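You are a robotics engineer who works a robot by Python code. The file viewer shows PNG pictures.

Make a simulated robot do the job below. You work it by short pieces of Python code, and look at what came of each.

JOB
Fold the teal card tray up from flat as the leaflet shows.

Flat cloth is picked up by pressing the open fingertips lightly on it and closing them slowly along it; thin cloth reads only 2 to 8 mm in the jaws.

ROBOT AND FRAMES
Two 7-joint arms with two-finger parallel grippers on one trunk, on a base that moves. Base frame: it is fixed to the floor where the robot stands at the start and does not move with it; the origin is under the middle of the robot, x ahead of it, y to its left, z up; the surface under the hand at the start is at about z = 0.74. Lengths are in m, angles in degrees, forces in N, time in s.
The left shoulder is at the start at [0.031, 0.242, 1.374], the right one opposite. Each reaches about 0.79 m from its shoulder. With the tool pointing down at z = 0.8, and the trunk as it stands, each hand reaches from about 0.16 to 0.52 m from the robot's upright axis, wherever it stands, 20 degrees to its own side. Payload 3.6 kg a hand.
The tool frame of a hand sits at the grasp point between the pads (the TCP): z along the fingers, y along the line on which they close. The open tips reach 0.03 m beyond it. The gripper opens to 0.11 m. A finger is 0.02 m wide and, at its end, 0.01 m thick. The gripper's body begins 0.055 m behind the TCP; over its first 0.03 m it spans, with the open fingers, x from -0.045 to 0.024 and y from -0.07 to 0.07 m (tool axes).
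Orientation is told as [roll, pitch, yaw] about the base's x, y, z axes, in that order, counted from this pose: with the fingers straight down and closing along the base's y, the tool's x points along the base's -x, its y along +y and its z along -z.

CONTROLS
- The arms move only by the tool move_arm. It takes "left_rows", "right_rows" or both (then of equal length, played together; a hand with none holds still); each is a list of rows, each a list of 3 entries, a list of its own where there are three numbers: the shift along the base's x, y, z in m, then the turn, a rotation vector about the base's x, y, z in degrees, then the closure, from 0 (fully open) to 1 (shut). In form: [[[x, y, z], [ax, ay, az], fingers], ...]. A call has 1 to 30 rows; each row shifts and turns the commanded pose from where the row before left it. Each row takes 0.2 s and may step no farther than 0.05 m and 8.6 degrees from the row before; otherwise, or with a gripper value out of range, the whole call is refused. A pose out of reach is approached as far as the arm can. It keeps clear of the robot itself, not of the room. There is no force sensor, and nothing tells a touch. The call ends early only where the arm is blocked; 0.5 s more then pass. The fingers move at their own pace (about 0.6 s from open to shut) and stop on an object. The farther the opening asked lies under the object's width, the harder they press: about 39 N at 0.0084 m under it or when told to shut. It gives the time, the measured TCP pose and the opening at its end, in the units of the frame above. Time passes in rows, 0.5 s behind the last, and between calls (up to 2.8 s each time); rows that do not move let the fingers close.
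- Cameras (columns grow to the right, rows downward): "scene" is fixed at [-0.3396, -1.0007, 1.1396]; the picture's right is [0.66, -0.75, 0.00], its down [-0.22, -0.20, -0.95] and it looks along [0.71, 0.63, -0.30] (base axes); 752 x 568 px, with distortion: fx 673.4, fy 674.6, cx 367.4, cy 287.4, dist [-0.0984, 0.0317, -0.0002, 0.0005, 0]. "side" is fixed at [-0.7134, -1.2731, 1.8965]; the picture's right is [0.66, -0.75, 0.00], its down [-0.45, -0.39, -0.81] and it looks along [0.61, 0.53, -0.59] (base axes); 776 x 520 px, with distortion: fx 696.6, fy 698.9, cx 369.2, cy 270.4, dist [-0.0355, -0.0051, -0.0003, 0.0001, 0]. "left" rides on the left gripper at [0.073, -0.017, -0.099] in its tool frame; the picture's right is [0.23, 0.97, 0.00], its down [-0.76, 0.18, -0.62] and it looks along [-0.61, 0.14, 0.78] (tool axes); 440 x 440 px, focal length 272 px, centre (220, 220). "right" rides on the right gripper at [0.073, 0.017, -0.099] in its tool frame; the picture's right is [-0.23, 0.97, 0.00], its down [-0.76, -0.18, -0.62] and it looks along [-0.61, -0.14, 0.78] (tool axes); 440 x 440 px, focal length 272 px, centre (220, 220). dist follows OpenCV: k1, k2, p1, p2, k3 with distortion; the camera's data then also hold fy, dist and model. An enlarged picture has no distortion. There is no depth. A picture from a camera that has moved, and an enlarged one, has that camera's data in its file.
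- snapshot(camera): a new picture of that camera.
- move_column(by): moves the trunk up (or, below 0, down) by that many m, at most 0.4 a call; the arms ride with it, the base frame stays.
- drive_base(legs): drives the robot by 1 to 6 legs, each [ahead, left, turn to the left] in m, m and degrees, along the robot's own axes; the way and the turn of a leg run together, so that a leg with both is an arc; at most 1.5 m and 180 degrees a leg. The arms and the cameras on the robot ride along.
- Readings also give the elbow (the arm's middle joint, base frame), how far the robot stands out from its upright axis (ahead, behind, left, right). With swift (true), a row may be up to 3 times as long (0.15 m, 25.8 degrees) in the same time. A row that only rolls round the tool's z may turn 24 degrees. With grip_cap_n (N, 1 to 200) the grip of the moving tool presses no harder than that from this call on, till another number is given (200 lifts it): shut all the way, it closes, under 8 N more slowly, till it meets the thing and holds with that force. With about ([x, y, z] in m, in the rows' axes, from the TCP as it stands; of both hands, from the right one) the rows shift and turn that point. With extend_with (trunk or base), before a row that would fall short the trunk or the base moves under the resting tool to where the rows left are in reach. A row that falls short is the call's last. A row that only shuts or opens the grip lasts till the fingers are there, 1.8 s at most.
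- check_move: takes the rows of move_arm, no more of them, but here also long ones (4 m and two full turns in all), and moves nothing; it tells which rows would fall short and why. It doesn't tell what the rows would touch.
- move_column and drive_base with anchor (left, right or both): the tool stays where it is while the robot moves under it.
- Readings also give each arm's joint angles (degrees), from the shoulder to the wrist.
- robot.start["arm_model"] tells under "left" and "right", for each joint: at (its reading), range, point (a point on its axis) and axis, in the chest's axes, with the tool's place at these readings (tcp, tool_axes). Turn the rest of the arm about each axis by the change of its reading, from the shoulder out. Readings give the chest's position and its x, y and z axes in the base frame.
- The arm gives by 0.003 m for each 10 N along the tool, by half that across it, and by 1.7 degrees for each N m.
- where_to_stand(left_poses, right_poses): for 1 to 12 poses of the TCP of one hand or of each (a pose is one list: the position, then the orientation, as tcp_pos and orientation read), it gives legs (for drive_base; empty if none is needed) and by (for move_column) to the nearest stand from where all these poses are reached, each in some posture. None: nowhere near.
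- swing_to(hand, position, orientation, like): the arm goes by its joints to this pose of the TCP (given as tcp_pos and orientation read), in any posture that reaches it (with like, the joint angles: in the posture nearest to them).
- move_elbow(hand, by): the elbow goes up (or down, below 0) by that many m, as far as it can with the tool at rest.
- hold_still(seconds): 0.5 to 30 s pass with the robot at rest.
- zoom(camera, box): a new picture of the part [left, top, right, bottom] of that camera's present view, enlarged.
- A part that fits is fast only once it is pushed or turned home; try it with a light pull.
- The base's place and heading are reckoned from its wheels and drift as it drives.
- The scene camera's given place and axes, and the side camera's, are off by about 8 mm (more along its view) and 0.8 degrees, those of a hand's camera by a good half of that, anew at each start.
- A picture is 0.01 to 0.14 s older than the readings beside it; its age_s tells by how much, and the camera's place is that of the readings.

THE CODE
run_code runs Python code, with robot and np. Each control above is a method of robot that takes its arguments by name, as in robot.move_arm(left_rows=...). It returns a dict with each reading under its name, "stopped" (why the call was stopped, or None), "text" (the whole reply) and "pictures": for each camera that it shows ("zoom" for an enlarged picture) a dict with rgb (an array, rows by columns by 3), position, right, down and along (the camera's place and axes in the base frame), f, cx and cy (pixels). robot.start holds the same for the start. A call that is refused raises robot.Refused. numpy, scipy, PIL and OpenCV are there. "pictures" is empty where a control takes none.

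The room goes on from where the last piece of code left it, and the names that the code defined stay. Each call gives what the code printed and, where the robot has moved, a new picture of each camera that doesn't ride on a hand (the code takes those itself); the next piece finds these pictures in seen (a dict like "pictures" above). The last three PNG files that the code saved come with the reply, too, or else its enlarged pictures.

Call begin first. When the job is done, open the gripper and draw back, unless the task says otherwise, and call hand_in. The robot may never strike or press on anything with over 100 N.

Request:
begin()

```text
The code runs in /workdir/runs/start0.
t: 0.0
left_tcp_pos: [0.4081, -0.0511, 1.0492]
left_orientation: [-0.1, 0.0, 0.0]
left_grip_width: 0.11
left_joint angles: [53.1, -1.9, -65.1, 80.5, 93.6, -130.9, 115.5]
left_elbow: [0.2798, 0.2015, 1.1922]
right_tcp_pos: [0.329, -0.3409, 0.9775]
right_orientation: [0.0, -0.1, -0.1]
right_grip_width: 0.11
right_joint angles: [4.0, 1.9, 17.8, 114.2, 111.0, 159.7, 92.5]
right_elbow: [0.0679, -0.2612, 1.0632]
trunk travel left (down, up): [-0.488, 0.275]
robot x, y, heading: [-0.0021, 0.0003, -0.3]
stands out: [0.466, 0.277, 0.303, 0.412]
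chest position: [0.012, -0.0001, 1.3755]
chest axes: [[0.9995, 0.0, -0.0319], [0.0, 1.0, 0.0001], [0.0319, -0.0001, 0.9995]]
at 0 s; pictures: scene, side
```

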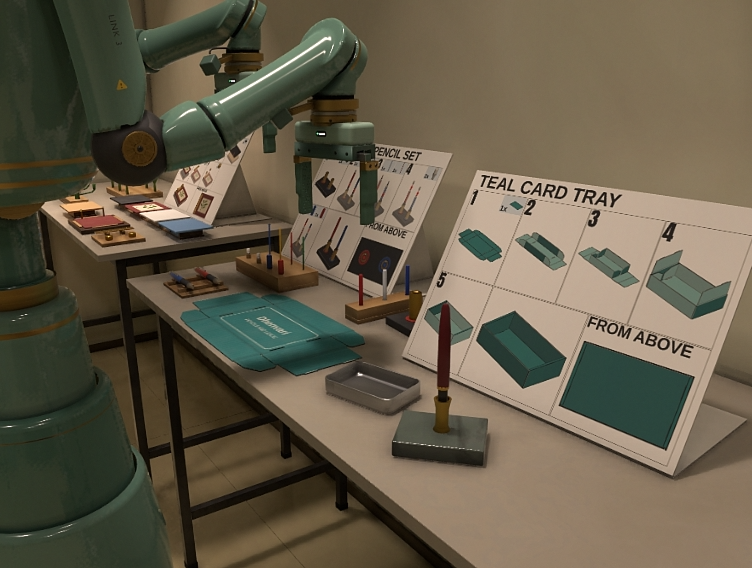

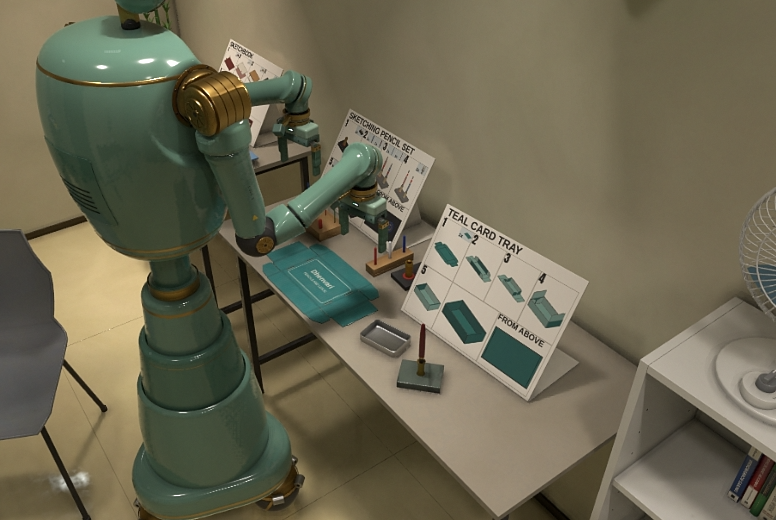

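```python
from PIL import Image
def sv(p,name):
    Image.fromarray(p['rgb'].astype(np.uint8)).save(name)
r=robot.zoom(camera='scene',box=[420,160,620,320]); sv(r['pictures']['zoom'],'a.png')
r=robot.zoom(camera='scene',box=[570,180,752,340]); sv(r['pictures']['zoom'],'b.png')
r=robot.zoom(camera='scene',box=[400,270,600,420]); sv(r['pictures']['zoom'],'c.png')
print(r['text'])
print(robot.start.keys())
print(robot.start['arm_model'])
```

```text
3.70 times; it has an f, cx and cy of its own
dict_keys(['stopped', 'text', 't', 'left_tcp_pos', 'left_orientation', 'left_grip_width', 'left_joint angles', 'left_elbow', 'right_tcp_pos', 'right_orientation', 'right_grip_width', 'right_joint angles', 'right_elbow', 'trunk travel left (down, up)', 'robot x, y, heading', 'stands out', 'chest position', 'chest axes', 'pictures', 'arm_model'])
{'left': {'at': [53.12, -1.87, -65.07, 80.54, 93.65, -130.86, 115.49], 'range': [[-66.0, 170.0], [-23.0, 147.0], [-147.0, 147.0], [2.0, 144.0], [-164.0, 164.0], [-164.0, 164.0], [-172.0, 172.0]], 'point': [[0.0195, 0.1739, 0.0002], [0.0195, 0.2419, 0.0002], [0.0944, 0.2388, -0.0559], [0.2757, 0.2053, -0.1765], [0.3305, 0.1258, -0.1722], [0.4005, -0.0504, -0.123], [0.4023, -0.0504, -0.1779]], 'axis': [[0.0, -1.0, 0.0001], [0.5999, 0.0001, 0.8001], [-0.7997, 0.0327, 0.5996], [-0.555, -0.4213, -0.7172], [-0.3575, 0.8994, -0.2517], [-0.7973, 0.3722, 0.4751], [-0.0318, -0.0002, 0.9995]], 'slides': [False, False, False, False, False, False, False], 'tcp': [0.4066, -0.0503, -0.3129], 'tool_axes': [[-0.9995, -0.0005, -0.0318], [-0.0005, 1.0, 0.0001], [0.0318, 0.0002, -0.9995]]}, 'right': {'at': [4.05, 1.94, 17.77, 114.23, 111.03, 159.7, 92.46], 'range': [[-66.0, 170.0], [-23.0, 147.0], [-147.0, 147.0], [2.0, 144.0], [-164.0, 164.0], [-164.0, 164.0],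 [-172.0, 172.0]], 'point': [[0.0195, -0.1735, 0.0003], [0.0195, -0.2415, 0.0003], [0.0261, -0.2447, -0.093], [0.0693, -0.2611, -0.3085], [0.1596, -0.29, -0.2898], [0.3234, -0.3417, -0.1958], [0.3252, -0.3417, -0.2507]], 'axis': [[0.0, -1.0, 0.0001], [-0.9975, 0.0, -0.0709], [0.0709, -0.0341, -0.9969], [-0.3067, -0.9517, 0.0107], [0.8365, -0.2642, 0.4802], [0.8808, 0.0374, -0.4721], [0.0322, 0.0003, -0.9995]], 'slides': [False, False, False, False, False, False, False], 'tcp': [0.3296, -0.3416, -0.3857], 'tool_axes': [[-0.9995, -0.0002, -0.0322], [-0.0002, 1.0, 0.0003], [0.0322, 0.0003, -0.9995]]}}
at 0 s; pictures: a.png, b.png, c.png
```

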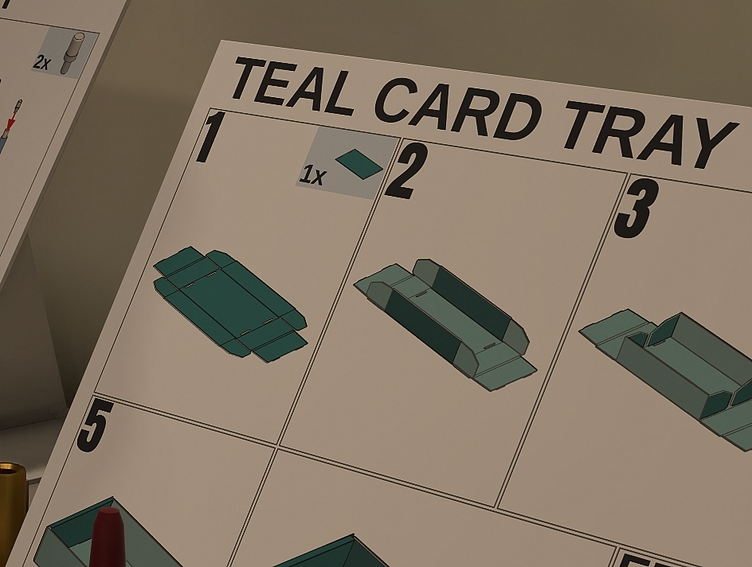

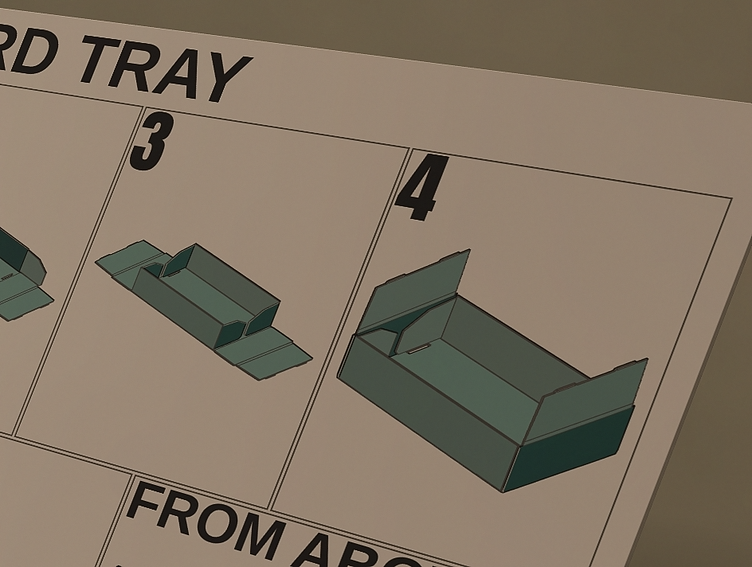

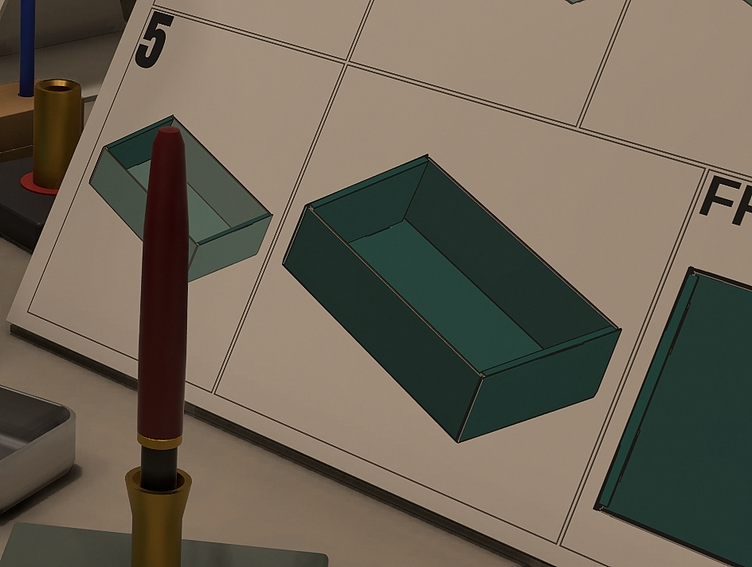

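```python
r=robot.zoom(camera='scene',box=[170,260,380,400]); sv(r['pictures']['zoom'],'a.png')
r=robot.zoom(camera='side',box=[250,225,400,340]); sv(r['pictures']['zoom'],'b.png')
r=robot.snapshot(camera='left'); L=r['pictures']['left']
r=robot.snapshot(camera='right'); R=r['pictures']['right']
Image.fromarray(np.hstack([L['rgb'],R['rgb']])).save('c.png')
print({k:v for k,v in L.items() if k!='rgb'})
print({k:v for k,v in R.items() if k!='rgb'})
```

```text
{'position': array([ 0.3343, -0.0682,  1.1479]), 'right': array([-2.295e-01,  9.733e-01,  8.000e-04]), 'down': array([0.7607, 0.1788, 0.624 ]), 'along': array([ 0.6072,  0.1439, -0.7814]), 'f': 272.5, 'cx': 220.0, 'cy': 220.0, 'age_s': 0.108}
{'position': array([ 0.2573, -0.3236,  1.0772]), 'right': array([ 0.2278,  0.9737, -0.    ]), 'down': array([ 0.761 , -0.178 ,  0.6238]), 'along': array([ 0.6074, -0.1421, -0.7815]), 'f': 272.5, 'cx': 220.0, 'cy': 220.0, 'age_s': 0.122}
at 0 s; pictures: a.png, b.png, c.png
```

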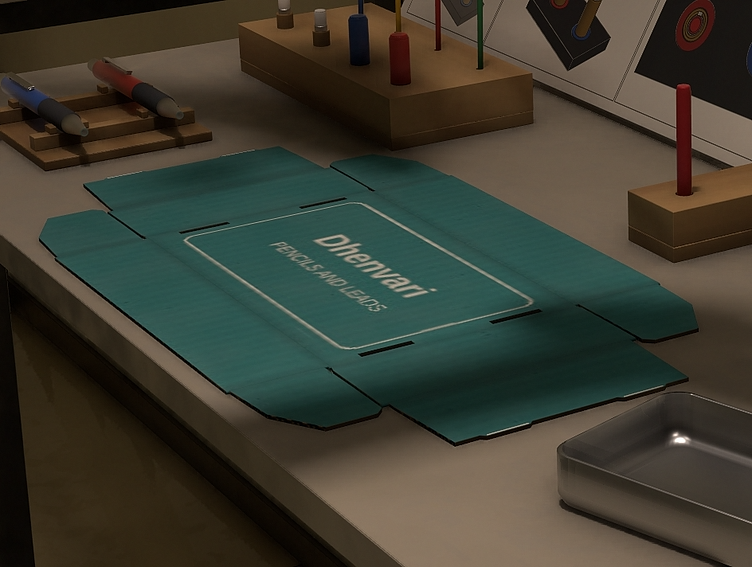

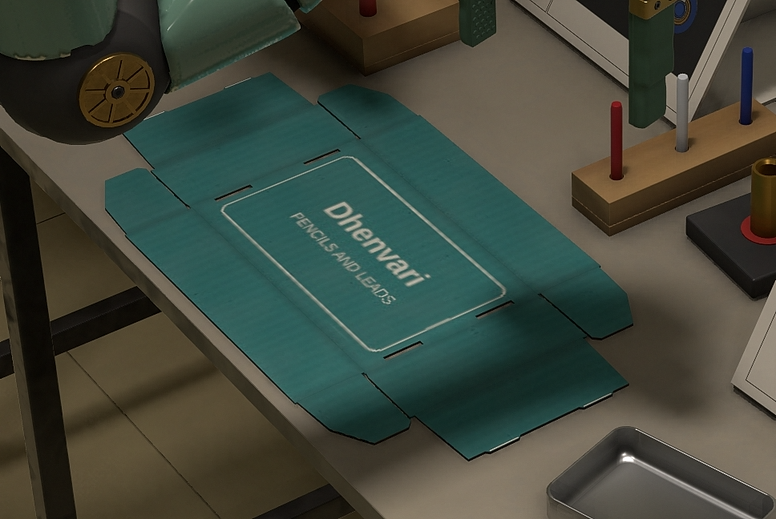

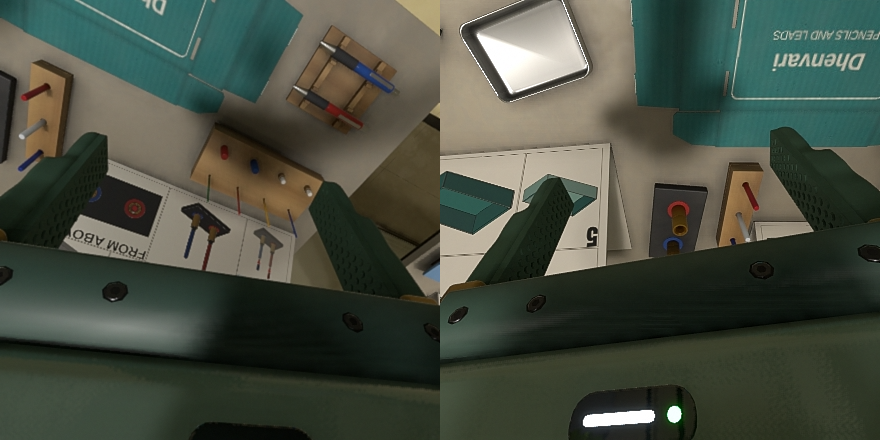

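```python
import cv2
from scipy.spatial.transform import Rotation as Rot
def proj(p,X):
    X=np.atleast_2d(np.array(X,float)); d=X-np.array(p['position'])
    z=d@np.array(p['along']); x=d@np.array(p['right'])/z; y=d@np.array(p['down'])/z
    if 'dist' in p and p['dist'] is not None:
        k1,k2,p1,p2,k3=p['dist']; r2=x*x+y*y; c=1+k1*r2+k2*r2*r2+k3*r2**3
        x,y=x*c+2*p1*x*y+p2*(r2+2*x*x), y*c+p1*(r2+2*y*y)+2*p2*x*y
    return np.stack([p['cx']+p['f']*x,p['cy']+p.get('fy',p['f'])*y],-1)
def ray(p,u,v):
    x=(u-p['cx'])/p['f']; y=(v-p['cy'])/p.get('fy',p['f'])
    if 'dist' in p and p['dist'] is not None:
        q=cv2.undistortPoints(np.array([[[x,y]]],float),np.eye(3),np.array(p['dist'],float))[0,0]; x,y=q
    d=np.array(p['along'])+x*np.array(p['right'])+y*np.array(p['down'])
    return np.array(p['position']),d/np.linalg.norm(d)
def onz(p,u,v,z=0.74):
    o,d=ray(p,u,v); return o+d*(z-o[2])/d[2]
def ortho(p,z=0.742,xr=(0.15,0.65),yr=(-0.45,0.25),res=0.0007,grid=0.05):
    # image: up=+x, left=+y
    xs=np.arange(xr[1],xr[0],-res); ys=np.arange(yr[1],yr[0],-res)
    XX,YY=np.meshgrid(xs,ys,indexing='ij')
    uv=proj(p,np.stack([XX.ravel(),YY.ravel(),np.full(XX.size,z)],1)).reshape(*XX.shape,2).astype(np.float32)
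    im=cv2.remap(np.ascontiguousarray(p['rgb']),uv[...,0],uv[...,1],cv2.INTER_CUBIC)
    if grid:
        for x in np.arange(np.ceil(xr[0]/grid)*grid,xr[1],grid):
            i=int(round((xr[1]-x)/res)); cv2.line(im,(0,i),(12,i),(255,255,0),1); cv2.putText(im,'%.2f'%x,(14,i+4),0,0.4,(255,255,0),1)
            for y in np.arange(np.ceil(yr[0]/grid)*grid,yr[1],grid):
                j=int(round((yr[1]-y)/res)); cv2.drawMarker(im,(j,i),(255,255,0),cv2.MARKER_CROSS,5,1)
        for y in np.arange(np.ceil(yr[0]/grid)*grid,yr[1],grid):
            j=int(round((yr[1]-y)/res)); cv2.putText(im,'%.2f'%y,(j-16,12),0,0.4,(255,255,0),1)
    return im
def bright(im,g=0.7):
    return (255*(im/255.)**g).astype(np.uint8)
S=robot.start['pictures']
print({k:v for k,v in S['scene'].items() if k!='rgb'})
Image.fromarray(bright(ortho(S['scene']))).save('a.png')
Image.fromarray(bright(ortho(S['side']))).save('b.png')
Image.fromarray(bright(ortho(R))).save('c.png')
```

```text
{'position': array([-0.3396, -1.0007,  1.1396]), 'right': array([ 0.6636, -0.7481,  0.    ]), 'down': array([-0.2219, -0.1969, -0.955 ]), 'along': array([ 0.7144,  0.6337, -0.2967]), 'f': 673.4, 'cx': 367.4, 'cy': 287.4, 'fy': 674.6, 'dist': array([-0.0984,  0.0317, -0.0002,  0.0005,  0.    ]), 'model': 'radial', 'age_s': 0.128}
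at 0 s; pictures: a.png, b.png, c.png
```

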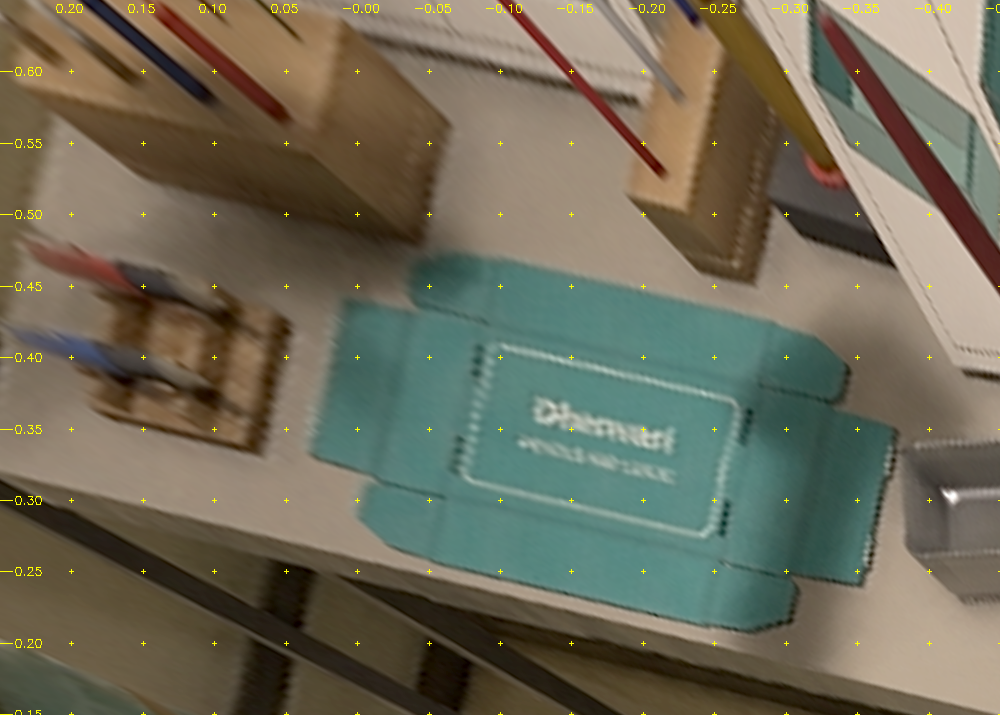

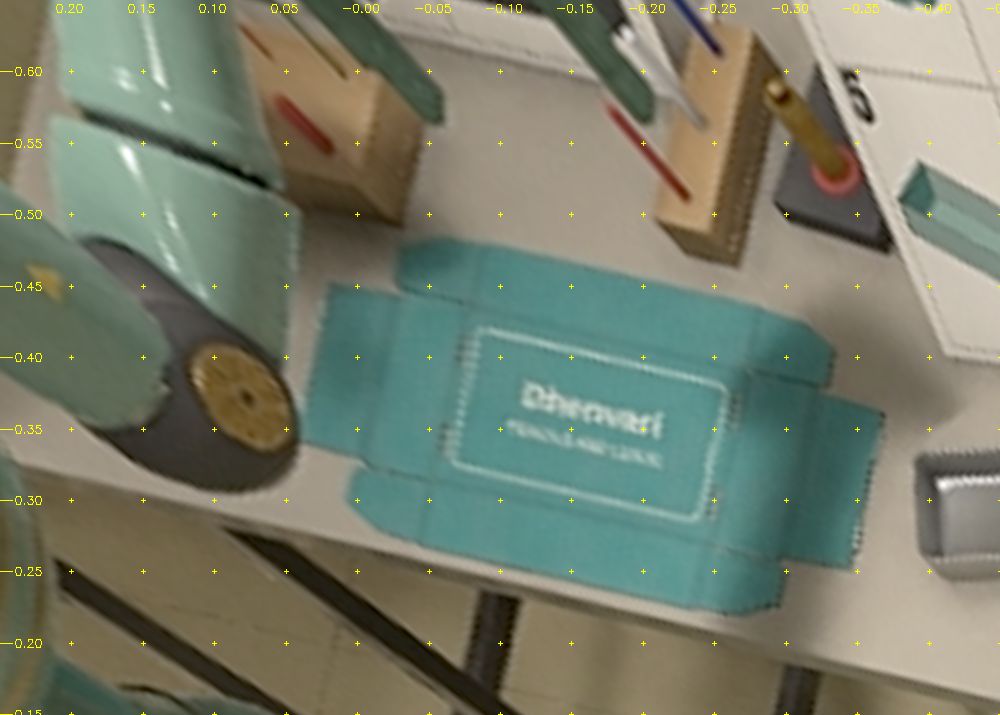

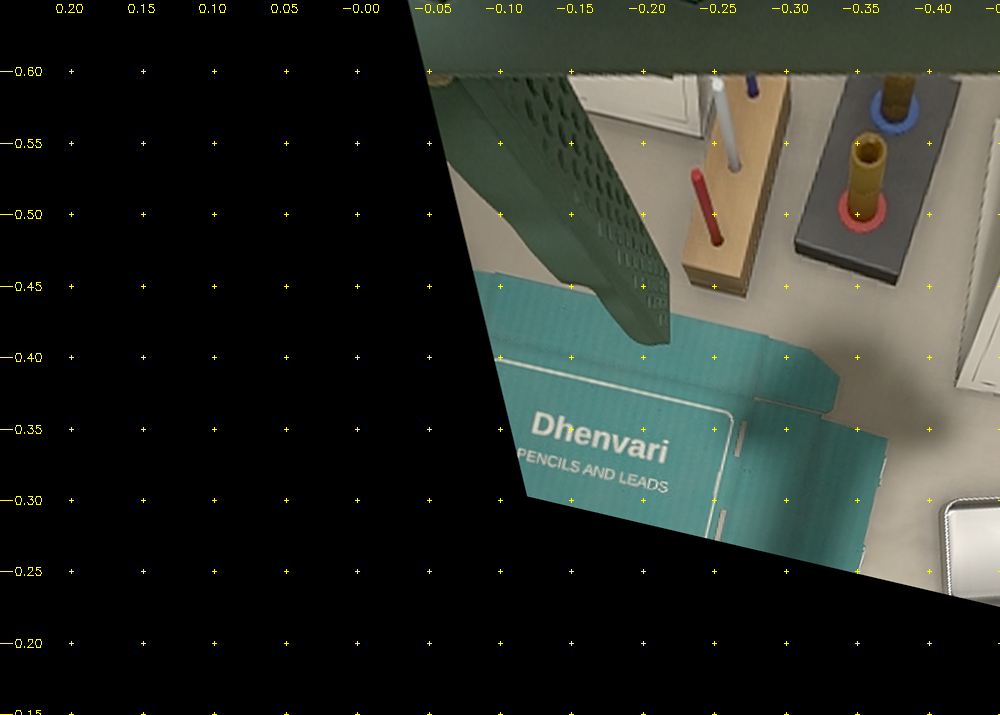

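```python
r=robot.zoom(camera='scene',box=[270,100,410,240]); Image.fromarray(bright(r['pictures']['zoom']['rgb'])).save('a.png')
r=robot.zoom(camera='scene',box=[245,315,370,400]); Image.fromarray(bright(r['pictures']['zoom']['rgb'])).save('b.png')
r=robot.zoom(camera='scene',box=[170,270,295,355]); Image.fromarray(bright(r['pictures']['zoom']['rgb'])).save('c.png')
import time
```

```text
at 0 s; pictures: a.png, b.png, c.png
```

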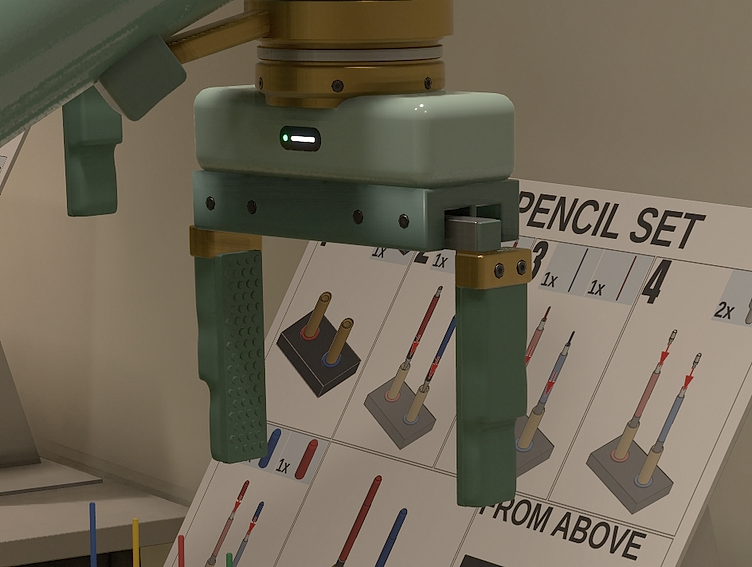

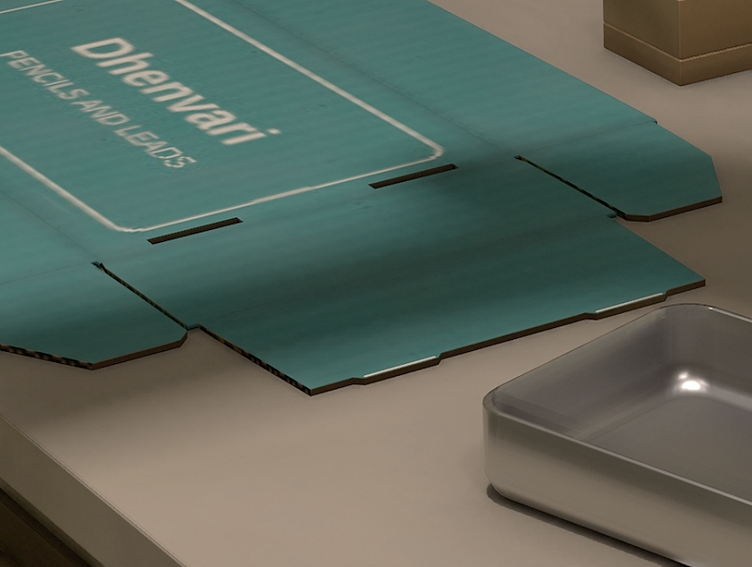

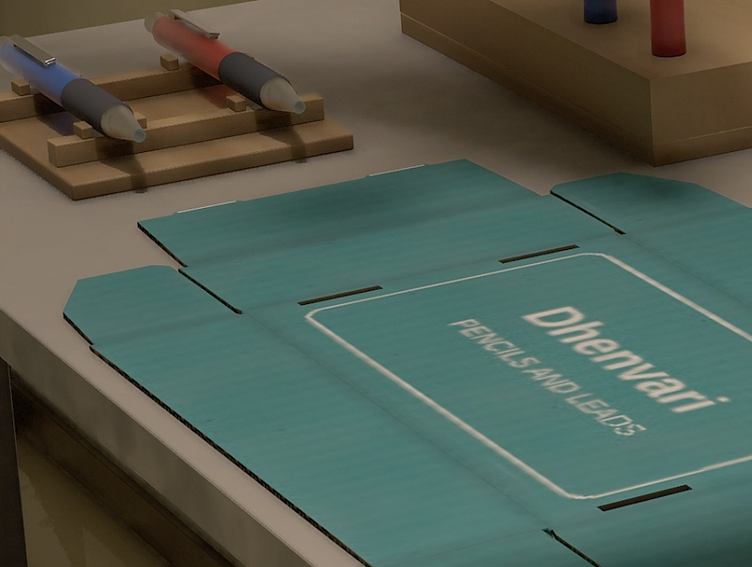

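```python
R0=np.array([[-1,0,0],[0,1,0],[0,0,-1.]])
def Rm(o): return Rot.from_euler('xyz',o,degrees=True).as_matrix()@R0
def Ori(M): return Rot.from_matrix(M@R0.T).as_euler('xyz',degrees=True)
ST={'last':robot.start}
GR={'left':0.0,'right':0.0}
CMD={h:(np.array(robot.start[h+'_tcp_pos']),Rm(robot.start[h+'_orientation'])) for h in ('left','right')}
def pose(h):
    r=ST['last']; return np.array(r[h+'_tcp_pos']),Rm(r[h+'_orientation'])
def sync(hs=('left','right')):
    for h in hs: CMD[h]=pose(h)
def show(r=None):
    r=r or ST['last']
    for h in ('left','right'):
        print(h,np.round(r[h+'_tcp_pos'],4),np.round(r[h+'_orientation'],1),'w',r[h+'_grip_width'],'J',r[h+'_joint angles'],'elb',np.round(r[h+'_elbow'],2))
    print('t',r['t'],'stopped',r['stopped'],'chest',r['chest position'])
def interp(p0,M0,p1,M1,n):
    rv=Rot.from_matrix(M1@M0.T).as_rotvec()
    return [(p0+(p1-p0)*k/n,Rot.from_rotvec(rv*k/n).as_matrix()@M0) for k in range(1,n+1)]
def nsteps(p0,M0,p1,M1,ds,da):
    return max(1,int(np.ceil(np.linalg.norm(p1-p0)/ds-1e-9)),int(np.ceil(np.degrees(Rot.from_matrix(M1@M0.T).magnitude())/da-1e-9)))
def torows(h,path,g):
    p,M=CMD[h]; rows=[]
    for i,(q,N) in enumerate(path):
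        gi=g[i] if isinstance(g,(list,np.ndarray)) else g
        rows.append([[float(x) for x in q-p],[float(x) for x in Rot.from_matrix(N@M.T).as_rotvec(degrees=True)],float(gi)]); p,M=q,N
    return rows
def play(paths,g={},**kw):
    n=max(len(v) for v in paths.values())
    paths={h:v+[v[-1]]*(n-len(v)) for h,v in paths.items()}
    for h in g: GR[h]=g[h]
    for i in range(0,n,30):
        a={h+'_rows':torows(h,v[i:i+30],GR[h]) for h,v in paths.items()}
        r=robot.move_arm(**a,**kw); ST['last']=r
        for h,v in paths.items(): CMD[h]=v[i:i+30][-1]
        if r['stopped']:
            print('STOPPED',r['stopped']); sync(paths.keys()); return r
    return r
def go(left=None,right=None,gl=None,gr=None,ds=0.04,da=8,n=None,**kw):
    T={}
    for h,t in (('left',left),('right',right)):
        if t is None: continue
        p=CMD[h][0] if t[0] is None else np.array(t[0],float)
        M=CMD[h][1] if t[1] is None else (np.array(t[1]) if np.ndim(t[1])==2 else Rm(t[1]))
        T[h]=(p,M)
    g={}
    if gl is not None: g['left']=gl; T.setdefault('left',CMD['left'])
    if gr is not None: g['right']=gr; T.setdefault('right',CMD['right'])
    n=n or max(nsteps(*CMD[h],*T[h],ds,da) for h in T)
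    return play({h:interp(*CMD[h],*T[h],n) for h in T},g,**kw)
def snap(c): return robot.snapshot(camera=c)['pictures'][c]
def zoom(c,box): return robot.zoom(camera=c,box=[int(b) for b in box])['pictures']['zoom']
def save(im,name,g=0.75): Image.fromarray(bright(im,g)).save(name)
print(robot.check_move(left_rows=[[[-0.11,0.0,0.0],[0,0,0],0]],right_rows=[[[-0.06,0.06,0.05],[0,0,0],0]])['text'])
r=go(left=([0.32,-0.02,1.03],[0,0,-12.5]),right=([0.27,-0.29,1.03],[0,0,-12.5])); show()
L=snap('left'); R=snap('right')
save(np.hstack([L['rgb'],R['rgb']]),'c.png')
save(ortho(L),'a.png'); save(ortho(R),'b.png')
```

```text
every row is in reach
left [ 0.3213 -0.0182  1.0315] [  0.1  -0.1 -12.1] w 0.11 J [46.6, 8.0, -72.3, 103.6, 97.2, -135.1, 120.0] elb [0.26 0.26 1.16]
right [ 0.2698 -0.2916  1.0307] [  0.1   0.1 -12.4] w 0.11 J [-4.9, 31.6, -5.2, 134.3, 140.1, 165.0, 145.8] elb [ 0.03 -0.4   1.1 ]
t 1.7 stopped None chest [0.012, -0.0002, 1.3757]
at 2 s; pictures: scene, side, c.png, a.png, b.png
```

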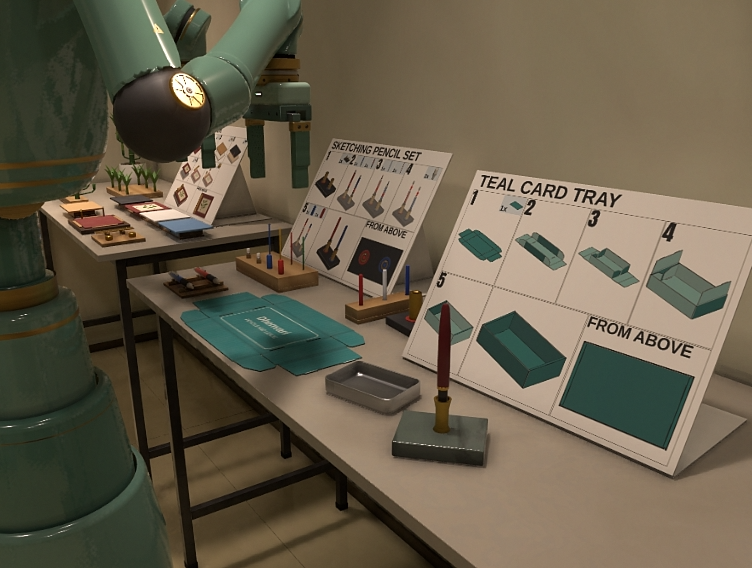

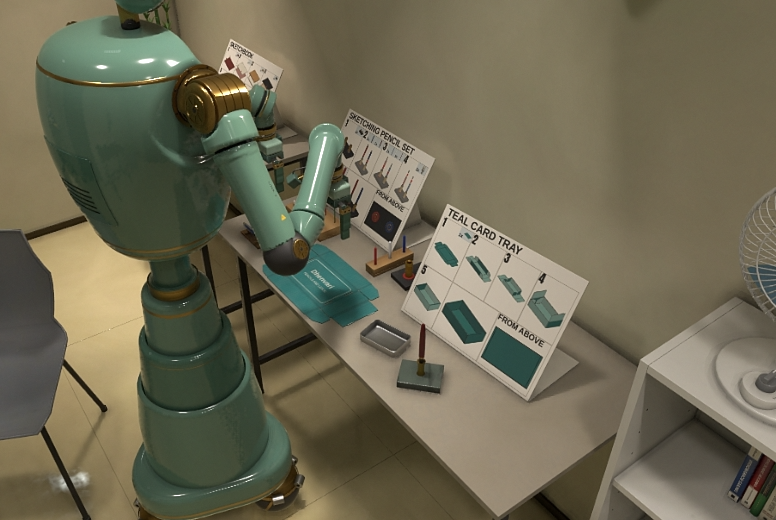

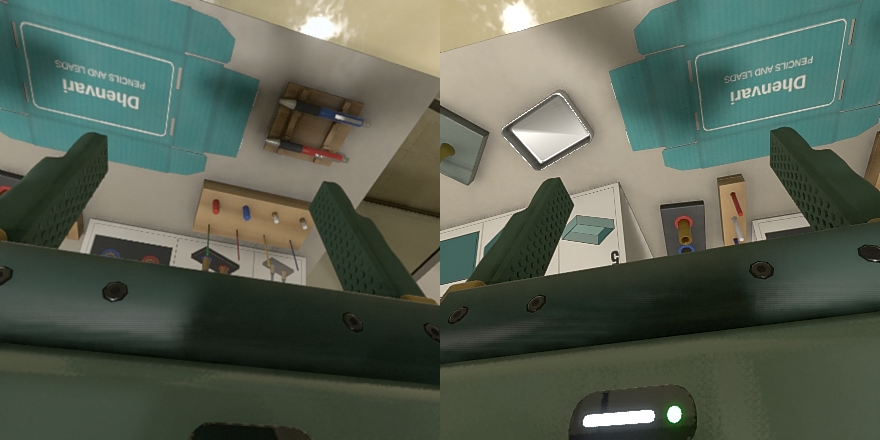

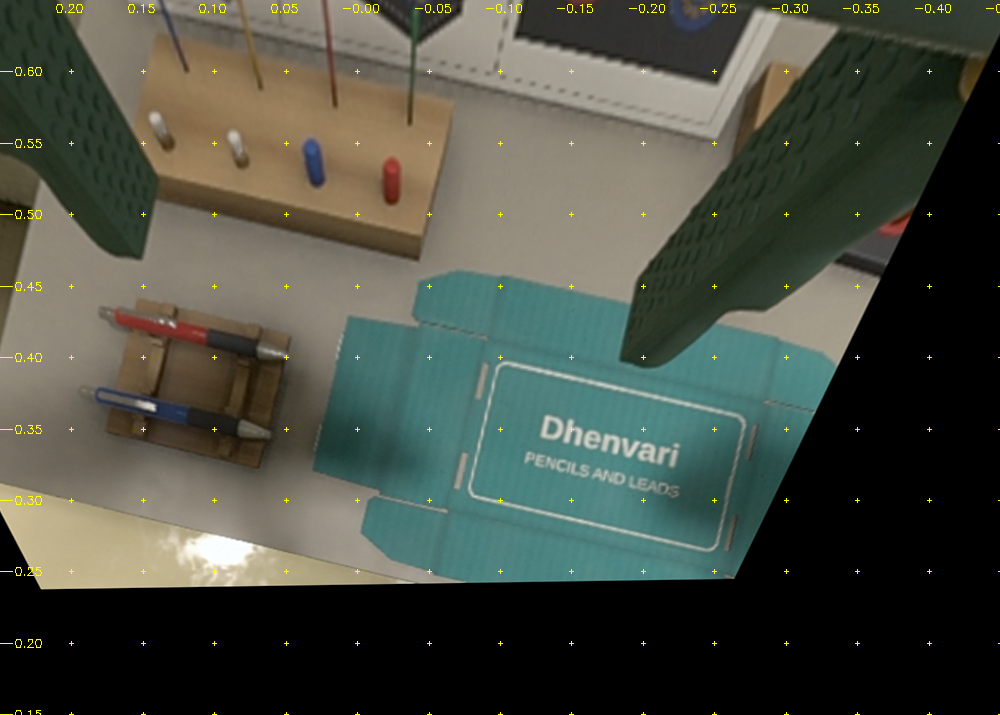

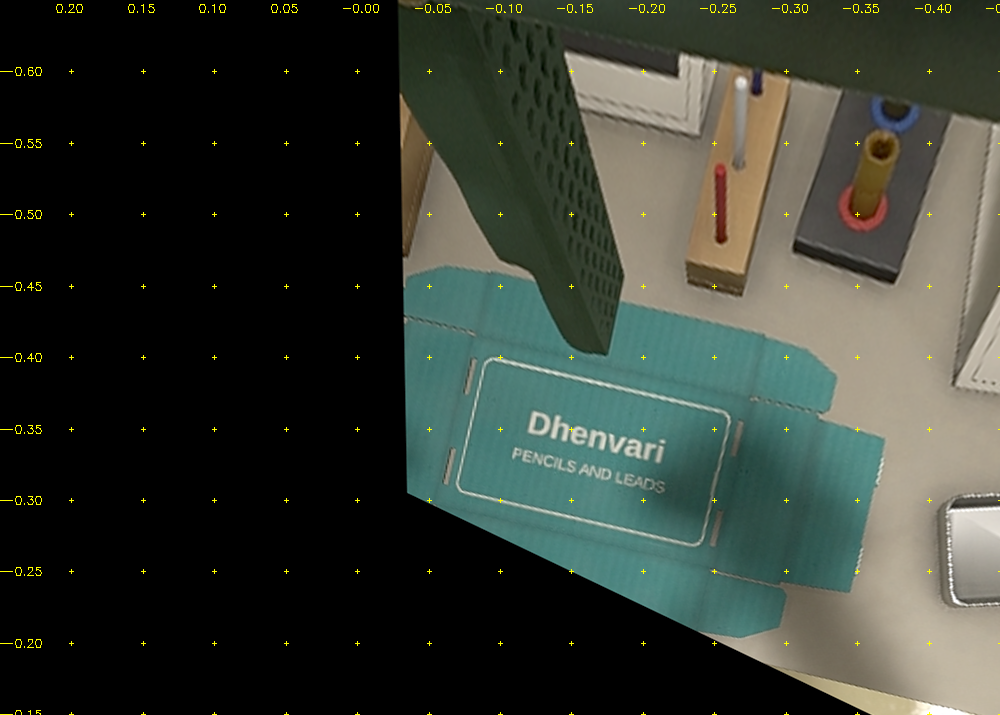

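```python
r=go(left=([0.33,0.12,1.0],[0,0,0]),right=([0.33,-0.2,1.0],[0,0,0])); show()
r=robot.drive_base(legs=[[0,0,-12.3],[-0.015,-0.088,0]]); ST['last']=r; sync(); print(r['text'])
```

```text
left [0.3305 0.1187 1.0016] [ 0.2  0.1 -0.1] w 0.11 J [37.4, 30.4, -62.9, 115.0, 91.8, -127.7, 113.8] elb [0.21 0.38 1.15]
right [ 0.3307 -0.2008  1.0023] [-0.1  0.3  0. ] w 0.11 J [10.9, 21.5, -24.5, 119.5, 136.3, 159.2, 145.4] elb [ 0.1  -0.34  1.09]
t 3.0 stopped None chest [0.0125, -0.0022, 1.3757]
t: 5.6
left_tcp_pos: [0.3153, -0.0376, 1.0027]
left_orientation: [0.2, 0.1, -12.9]
left_grip_width: 0.11
left_joint angles: [37.6, 30.3, -63.0, 115.0, 91.9, -127.9, 114.0]
left_elbow: [0.2518, 0.238, 1.1531]
right_tcp_pos: [0.2443, -0.3496, 1.0032]
right_orientation: [-0.1, 0.2, -12.8]
right_grip_width: 0.11
right_joint angles: [10.8, 21.6, -24.5, 119.7, 136.4, 159.3, 145.4]
right_elbow: [-0.0075, -0.441, 1.0872]
trunk travel left (down, up): [-0.488, 0.275]
robot x, y, heading: [-0.036, -0.079, -12.8]
stands out: [0.389, 0.306, 0.448, 0.414]
chest position: [-0.0225, -0.0846, 1.3747]
chest axes: [[0.975, -0.22, -0.032], [0.2201, 0.9755, -0.0005], [0.0313, -0.0066, 0.9995]]
at 6 s; pictures: scene, side
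```

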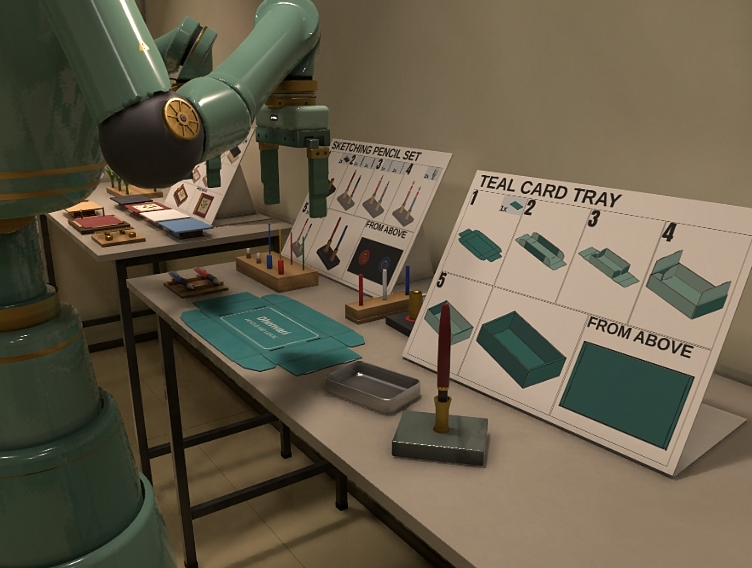

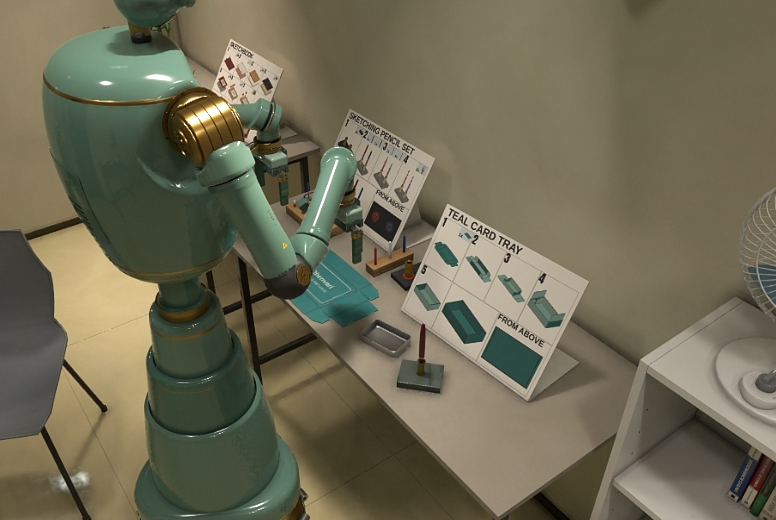

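```python
AM=robot.start['arm_model']
def chest():
    r=ST['last']; return np.array(r['chest position']),np.array(r['chest axes']).T
def rod(a,t):
    K=np.array([[0,-a[2],a[1]],[a[2],0,-a[0]],[-a[1],a[0],0]]); return np.eye(3)+np.sin(t)*K+(1-np.cos(t))*K@K
def fk(h,q,ch=None,full=False):
    m=AM[h]; Rr=np.eye(3); t=np.zeros(3); pts=[]; axs=[]
    for i in range(7):
        a=np.array(m['axis'][i]); a=a/np.linalg.norm(a); p=np.array(m['point'][i])
        pts.append(Rr@p+t); axs.append(Rr@a)
        Ri=rod(a,np.radians(q[i]-m['at'][i])); t=t+Rr@(p-Ri@p); Rr=Rr@Ri
    c,C=ch or chest()
    P=C@(Rr@np.array(m['tcp'])+t)+c; M=C@Rr@np.array(m['tool_axes']).T
    if full: return P,M,np.array(pts)@C.T+c,np.array(axs)@C.T
    return P,M
for h in ('left','right'):
    P,M=fk(h,ST['last'][h+'_joint angles']); print(P,Ori(M),pose(h)[0])
def ik(h,P,M,q0,ch=None,it=60,center=0.0):
    q=np.array(q0,float); rg=np.array(AM[h]['range'])
    for k in range(it):
        p,N,pts,axs=fk(h,q,ch,True)
        e=np.r_[P-p,0.3*Rot.from_matrix(M@N.T).as_rotvec()]
        if np.linalg.norm(e)<3e-4 and (center==0 or k>it//2): break
        J=np.vstack([np.cross(axs,p-pts).T,0.3*axs.T])
        Ji=J.T@np.linalg.inv(J@J.T+1e-4*np.eye(6))
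        dq=np.degrees(Ji@e)
        if center:
            s=(q-rg.mean(1))/(rg[:,1]-rg[:,0])*2
            dq+=(np.eye(7)-Ji@J)@(-center*s**5)
        dq*=min(1,15/np.abs(dq).max())
        q=np.clip(q+dq,rg[:,0],rg[:,1])
    return q,np.linalg.norm(e)
def margin(h,q):
    rg=np.array(AM[h]['range']); return np.minimum(q-rg[:,0],rg[:,1]-q).min()
def iks(h,P,M,n=30,ch=None,seed=0):
    rg=np.array(AM[h]['range']); rs=np.random.RandomState(seed); out=[]
    for k in range(n):
        q,e=ik(h,P,M,rg[:,0]+(rg[:,1]-rg[:,0])*rs.rand(7),ch,80,center=20)
        if e<2e-3 and all(np.abs(q-o).max()>25 for o in out): out.append(q)
    return sorted(out,key=lambda q:-margin(h,q))
YAW=-12.5; WC=np.array([0.335,-0.168,0.74]); RW=Rot.from_euler('z',YAW,degrees=True).as_matrix()
for h,s in (('left',1),('right',-1)):
    for q in iks(h,WC+RW@[0,s*0.08,0.05],RW@R0): print(h,np.round(q),round(margin(h,q)),np.round(RW.T@(fk(h,q,None,True)[2][3]-WC),2))
```

```text
[ 0.31544835 -0.03872585  1.00239631] [  0.20404579   0.08828369 -12.8686694 ] [ 0.3153 -0.0376  1.0027]
[ 0.24366691 -0.35005008  1.00312002] [ -0.11429432   0.24492679 -12.66975177] [ 0.2443 -0.3496  1.0032]
left [ 40.  11. -83.  59.  65. -74.  77.] 34 [-0.15  0.28  0.39]
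left [  56.    8. -116.   59. -127.   56. -126.] 31 [-0.1   0.26  0.44]
left [ 16.  -7. -24.  59.  26. -90.  51.] 16 [-0.25  0.2   0.34]
right [ 40.  12. -83.  60.  66. -74.  77.] 35 [-0.15 -0.27  0.39]
right [  56.    9. -116.   60. -127.   56. -127.] 31 [-0.1  -0.26  0.44]
right [ 16.  -7. -23.  60.  26. -90.  51.] 16 [-0.25 -0.19  0.34]
right [ 13. -23.   7.  60. 130.  85. 161.] 0 [-0.26 -0.12  0.36]
at 6 s; pictures: none, as the robot has not moved
```

```python
q0=np.array(ST['last']['right_joint angles'])
P=np.array([0.24,-0.33,1.04]); 
q1,e=ik('right',P,RW@R0,[37.6,30.3,-63,115,92,-128,114]); print(q1,e)
for s in np.linspace(0,1,11):
    p,M,pts,_=fk('right',q0+(q1-q0)*s,None,True); print(np.round(p,3),np.round(M[:,2],2))
```

```text
[  38.01115612   42.71164477  -58.08470909  124.93376323   99.90547821
 -128.22932984  112.75330585] 0.00018741529357140907
[ 0.244 -0.35   1.003] [-0. -0. -1.]
[ 0.316 -0.411  1.037] [ 0.37 -0.35 -0.86]
[ 0.384 -0.432  1.112] [ 0.71 -0.49 -0.5 ]
[ 0.426 -0.403  1.201] [ 0.93 -0.36 -0.06]
[ 0.431 -0.334  1.272] [ 0.96 -0.02  0.29]
[ 0.401 -0.247  1.3  ] [0.8  0.43 0.42]
[ 0.348 -0.174  1.277] [0.53 0.8  0.28]
[ 0.291 -0.142  1.212] [ 0.24  0.97 -0.08]
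[ 0.248 -0.163  1.131] [ 0.02  0.86 -0.51]
[ 0.23  -0.233  1.065] [-0.06  0.5  -0.86]
[ 0.24 -0.33  1.04] [ 0. -0. -1.]
at 6 s; pictures: none, as the robot has not moved
```

```python
r=go(left=([0.33,0.10,1.02],[0,0,YAW]))
r=robot.swing_to(hand='right',position=[0.24,-0.33,1.04],orientation=[0,0,YAW],like=[float(x) for x in q1]); ST['last']=r; sync(); show()
```

```text
left [0.3294 0.0982 1.0199] [  0.1   0.1 -12.5] w 0.11 J [28.7, 54.9, -50.4, 125.3, 93.2, -115.6, 95.5] elb [0.21 0.36 1.21]
right [ 0.24   -0.3292  1.0414] [  0.1   0.  -12.7] w 0.11 J [37.8, 42.5, -57.7, 125.0, 100.3, -128.8, 113.3] elb [ 0.06 -0.55  1.18]
t 12.6 stopped None chest [-0.022, -0.0844, 1.375]
at 13 s; pictures: scene, side
```

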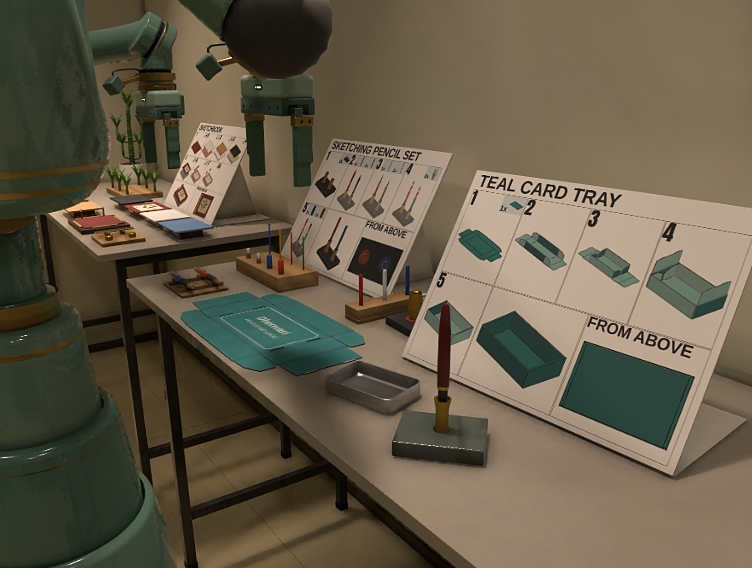

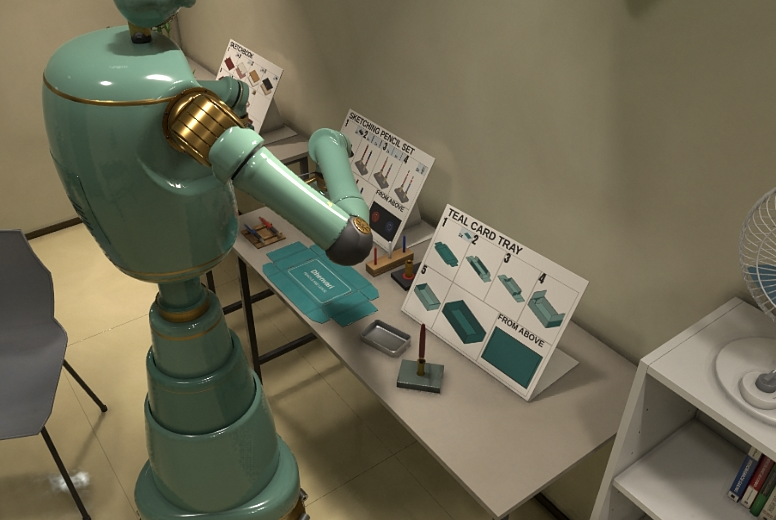

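```python
def W(x,y=None,z=None):
    v=np.array(x if y is None else [x,y,z],float); return WC+v@RW.T
def toW(p): return (np.array(p)-WC)@RW
def WO(o): return RW@Rm(o)
def mosaic(h,box=(0,0,440,220),t=110):
    rows=[]
    for y in range(box[1],box[3],t):
        row=[]
        for x in range(box[0],box[2],t):
            z=zoom(h,[x,y,x+t,y+t]); row.append(z['rgb'])
            if x==box[0] and y==box[1]: p=dict(z)
        rows.append(np.hstack(row))
    p['rgb']=np.vstack(rows); p['tcp']=pose(h); p['hand']=h
    return p
def settle(s=0.5):
    r=robot.hold_still(seconds=s); ST['last']=r; return r
VR=[]
r=go(right=(W(-0.03,-0.03,0.2),WO([0,0,0]))); settle(); show()
t0=time.time(); m=mosaic('right',t=220); print(time.time()-t0,{k:v for k,v in m.items() if k!='rgb'}, m['rgb'].shape)
z=zoom('right',[220,0,440,220]); print({k:v for k,v in z.items() if k!='rgb'})
VR.append(m); save(m['rgb'],'a.png')
```

```text
left [0.3294 0.0982 1.0199] [  0.1   0.1 -12.5] w 0.11 J [28.7, 54.9, -50.4, 125.3, 93.2, -115.6, 95.6] elb [0.21 0.36 1.21]
right [ 0.298  -0.1912  0.9407] [ -0.1  -0.2 -12.2] w 0.11 J [34.1, 13.0, -64.5, 94.6, 75.3, -120.0, 104.7] elb [ 0.11 -0.41  1.12]
t 14.7 stopped None chest [-0.0219, -0.0843, 1.3749]
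0.664337158203125 {'position': array([ 0.2328, -0.1579,  1.0397]), 'right': array([ 0.4299,  0.9029, -0.0017]), 'down': array([ 0.7049, -0.3344,  0.6255]), 'along': array([ 0.5642, -0.2701, -0.7802]), 'f': 544.9, 'cx': 440.0, 'cy': 440.0, 'age_s': 0.099, 'tcp': (array([ 0.298 , -0.1912,  0.9407]), array([[-0.97740994,  0.21133043,  0.00304298],
       [ 0.21132351,  0.97741312, -0.00244357],
       [-0.00349065, -0.00174532, -0.99999238]])), 'hand': 'right'} (440, 880, 3)
{'position': array([ 0.2328, -0.1579,  1.0397]), 'right': array([ 0.4299,  0.9029, -0.0017]), 'down': array([ 0.7049, -0.3344,  0.6255]), 'along': array([ 0.5642, -0.2701, -0.7802]), 'f': 544.9, 'cx': 0.0, 'cy': 440.0, 'age_s': 0.099}
at 15 s; pictures: scene, side, a.png
```

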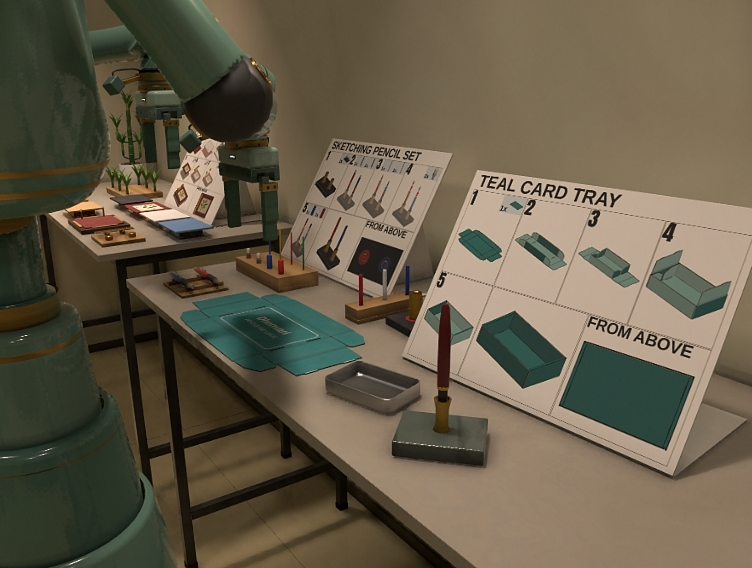

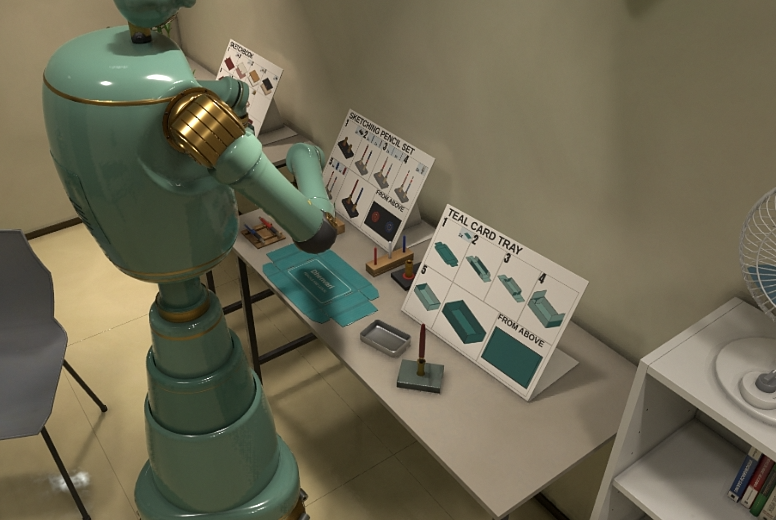

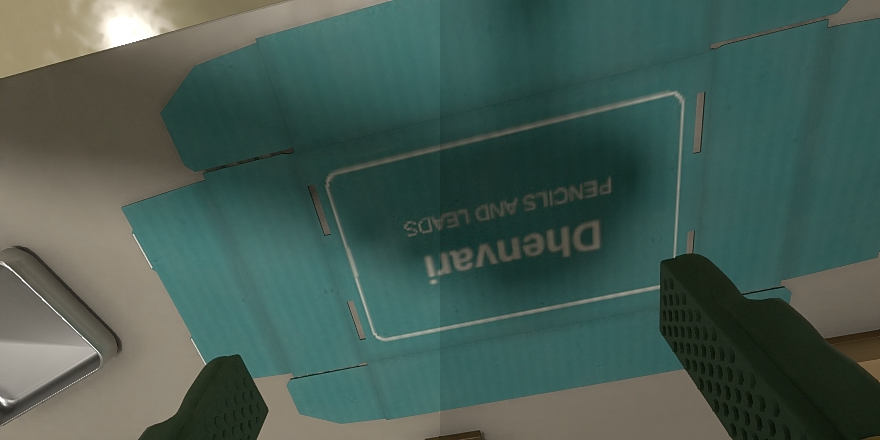

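```python
poses=[([-0.03,-0.03,0.13],[0,0,0]),([0.0,-0.05,0.17],[0,0,35]),([0.0,-0.0,0.17],[0,0,-35]),([-0.01,-0.07,0.17],[20,0,0]),([0.02,-0.03,0.2],[0,15,10]),([-0.08,-0.03,0.15],[0,-20,0]),([-0.01,-0.03,0.16],[0,0,65])]
for p,o in poses:
    r=go(right=(W(p),WO(o)))
    if r['stopped']: print(p,o); continue
    settle(0.8); VR.append(mosaic('right',t=220))
go(right=(W(-0.03,-0.26,0.25),WO([0,0,0])))
VL=[]
for p,o in [([-0.03,-0.03,0.2],[0,0,0])]+poses:
    r=go(left=(W(p[0],-p[1],p[2]),WO([-o[0],o[1],-o[2]])))
    if r['stopped']: print(p,o); continue
    settle(0.8); VL.append(mosaic('left',t=220))
go(left=(W(-0.03,0.2,0.25),WO([0,0,0]))); show()
def sheet(V,nc=2,s=0.6):
    ims=[cv2.resize(v['rgb'],None,fx=s,fy=s,interpolation=cv2.INTER_AREA) for v in V]
    while len(ims)%nc: ims.append(ims[0]*0)
    return np.vstack([np.hstack(ims[i:i+nc]) for i in range(0,len(ims),nc)])
save(sheet(VR),'a.png'); save(sheet(VL),'b.png')
```

```text
left [0.3507 0.0348 0.9882] [  0.1   0.1 -12.3] w 0.11 J [51.8, 46.8, -79.8, 114.2, 88.5, -100.4, 98.2] elb [0.27 0.31 1.23]
right [ 0.2498 -0.4164  0.9887] [  0.    0.1 -12.2] w 0.11 J [49.3, 56.7, -76.5, 114.4, 88.2, -94.5, 85.7] elb [ 0.03 -0.6   1.25]
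t 55.2 stopped None chest [-0.0223, -0.0848, 1.3745]
at 55 s; pictures: scene, side, a.png, b.png
```

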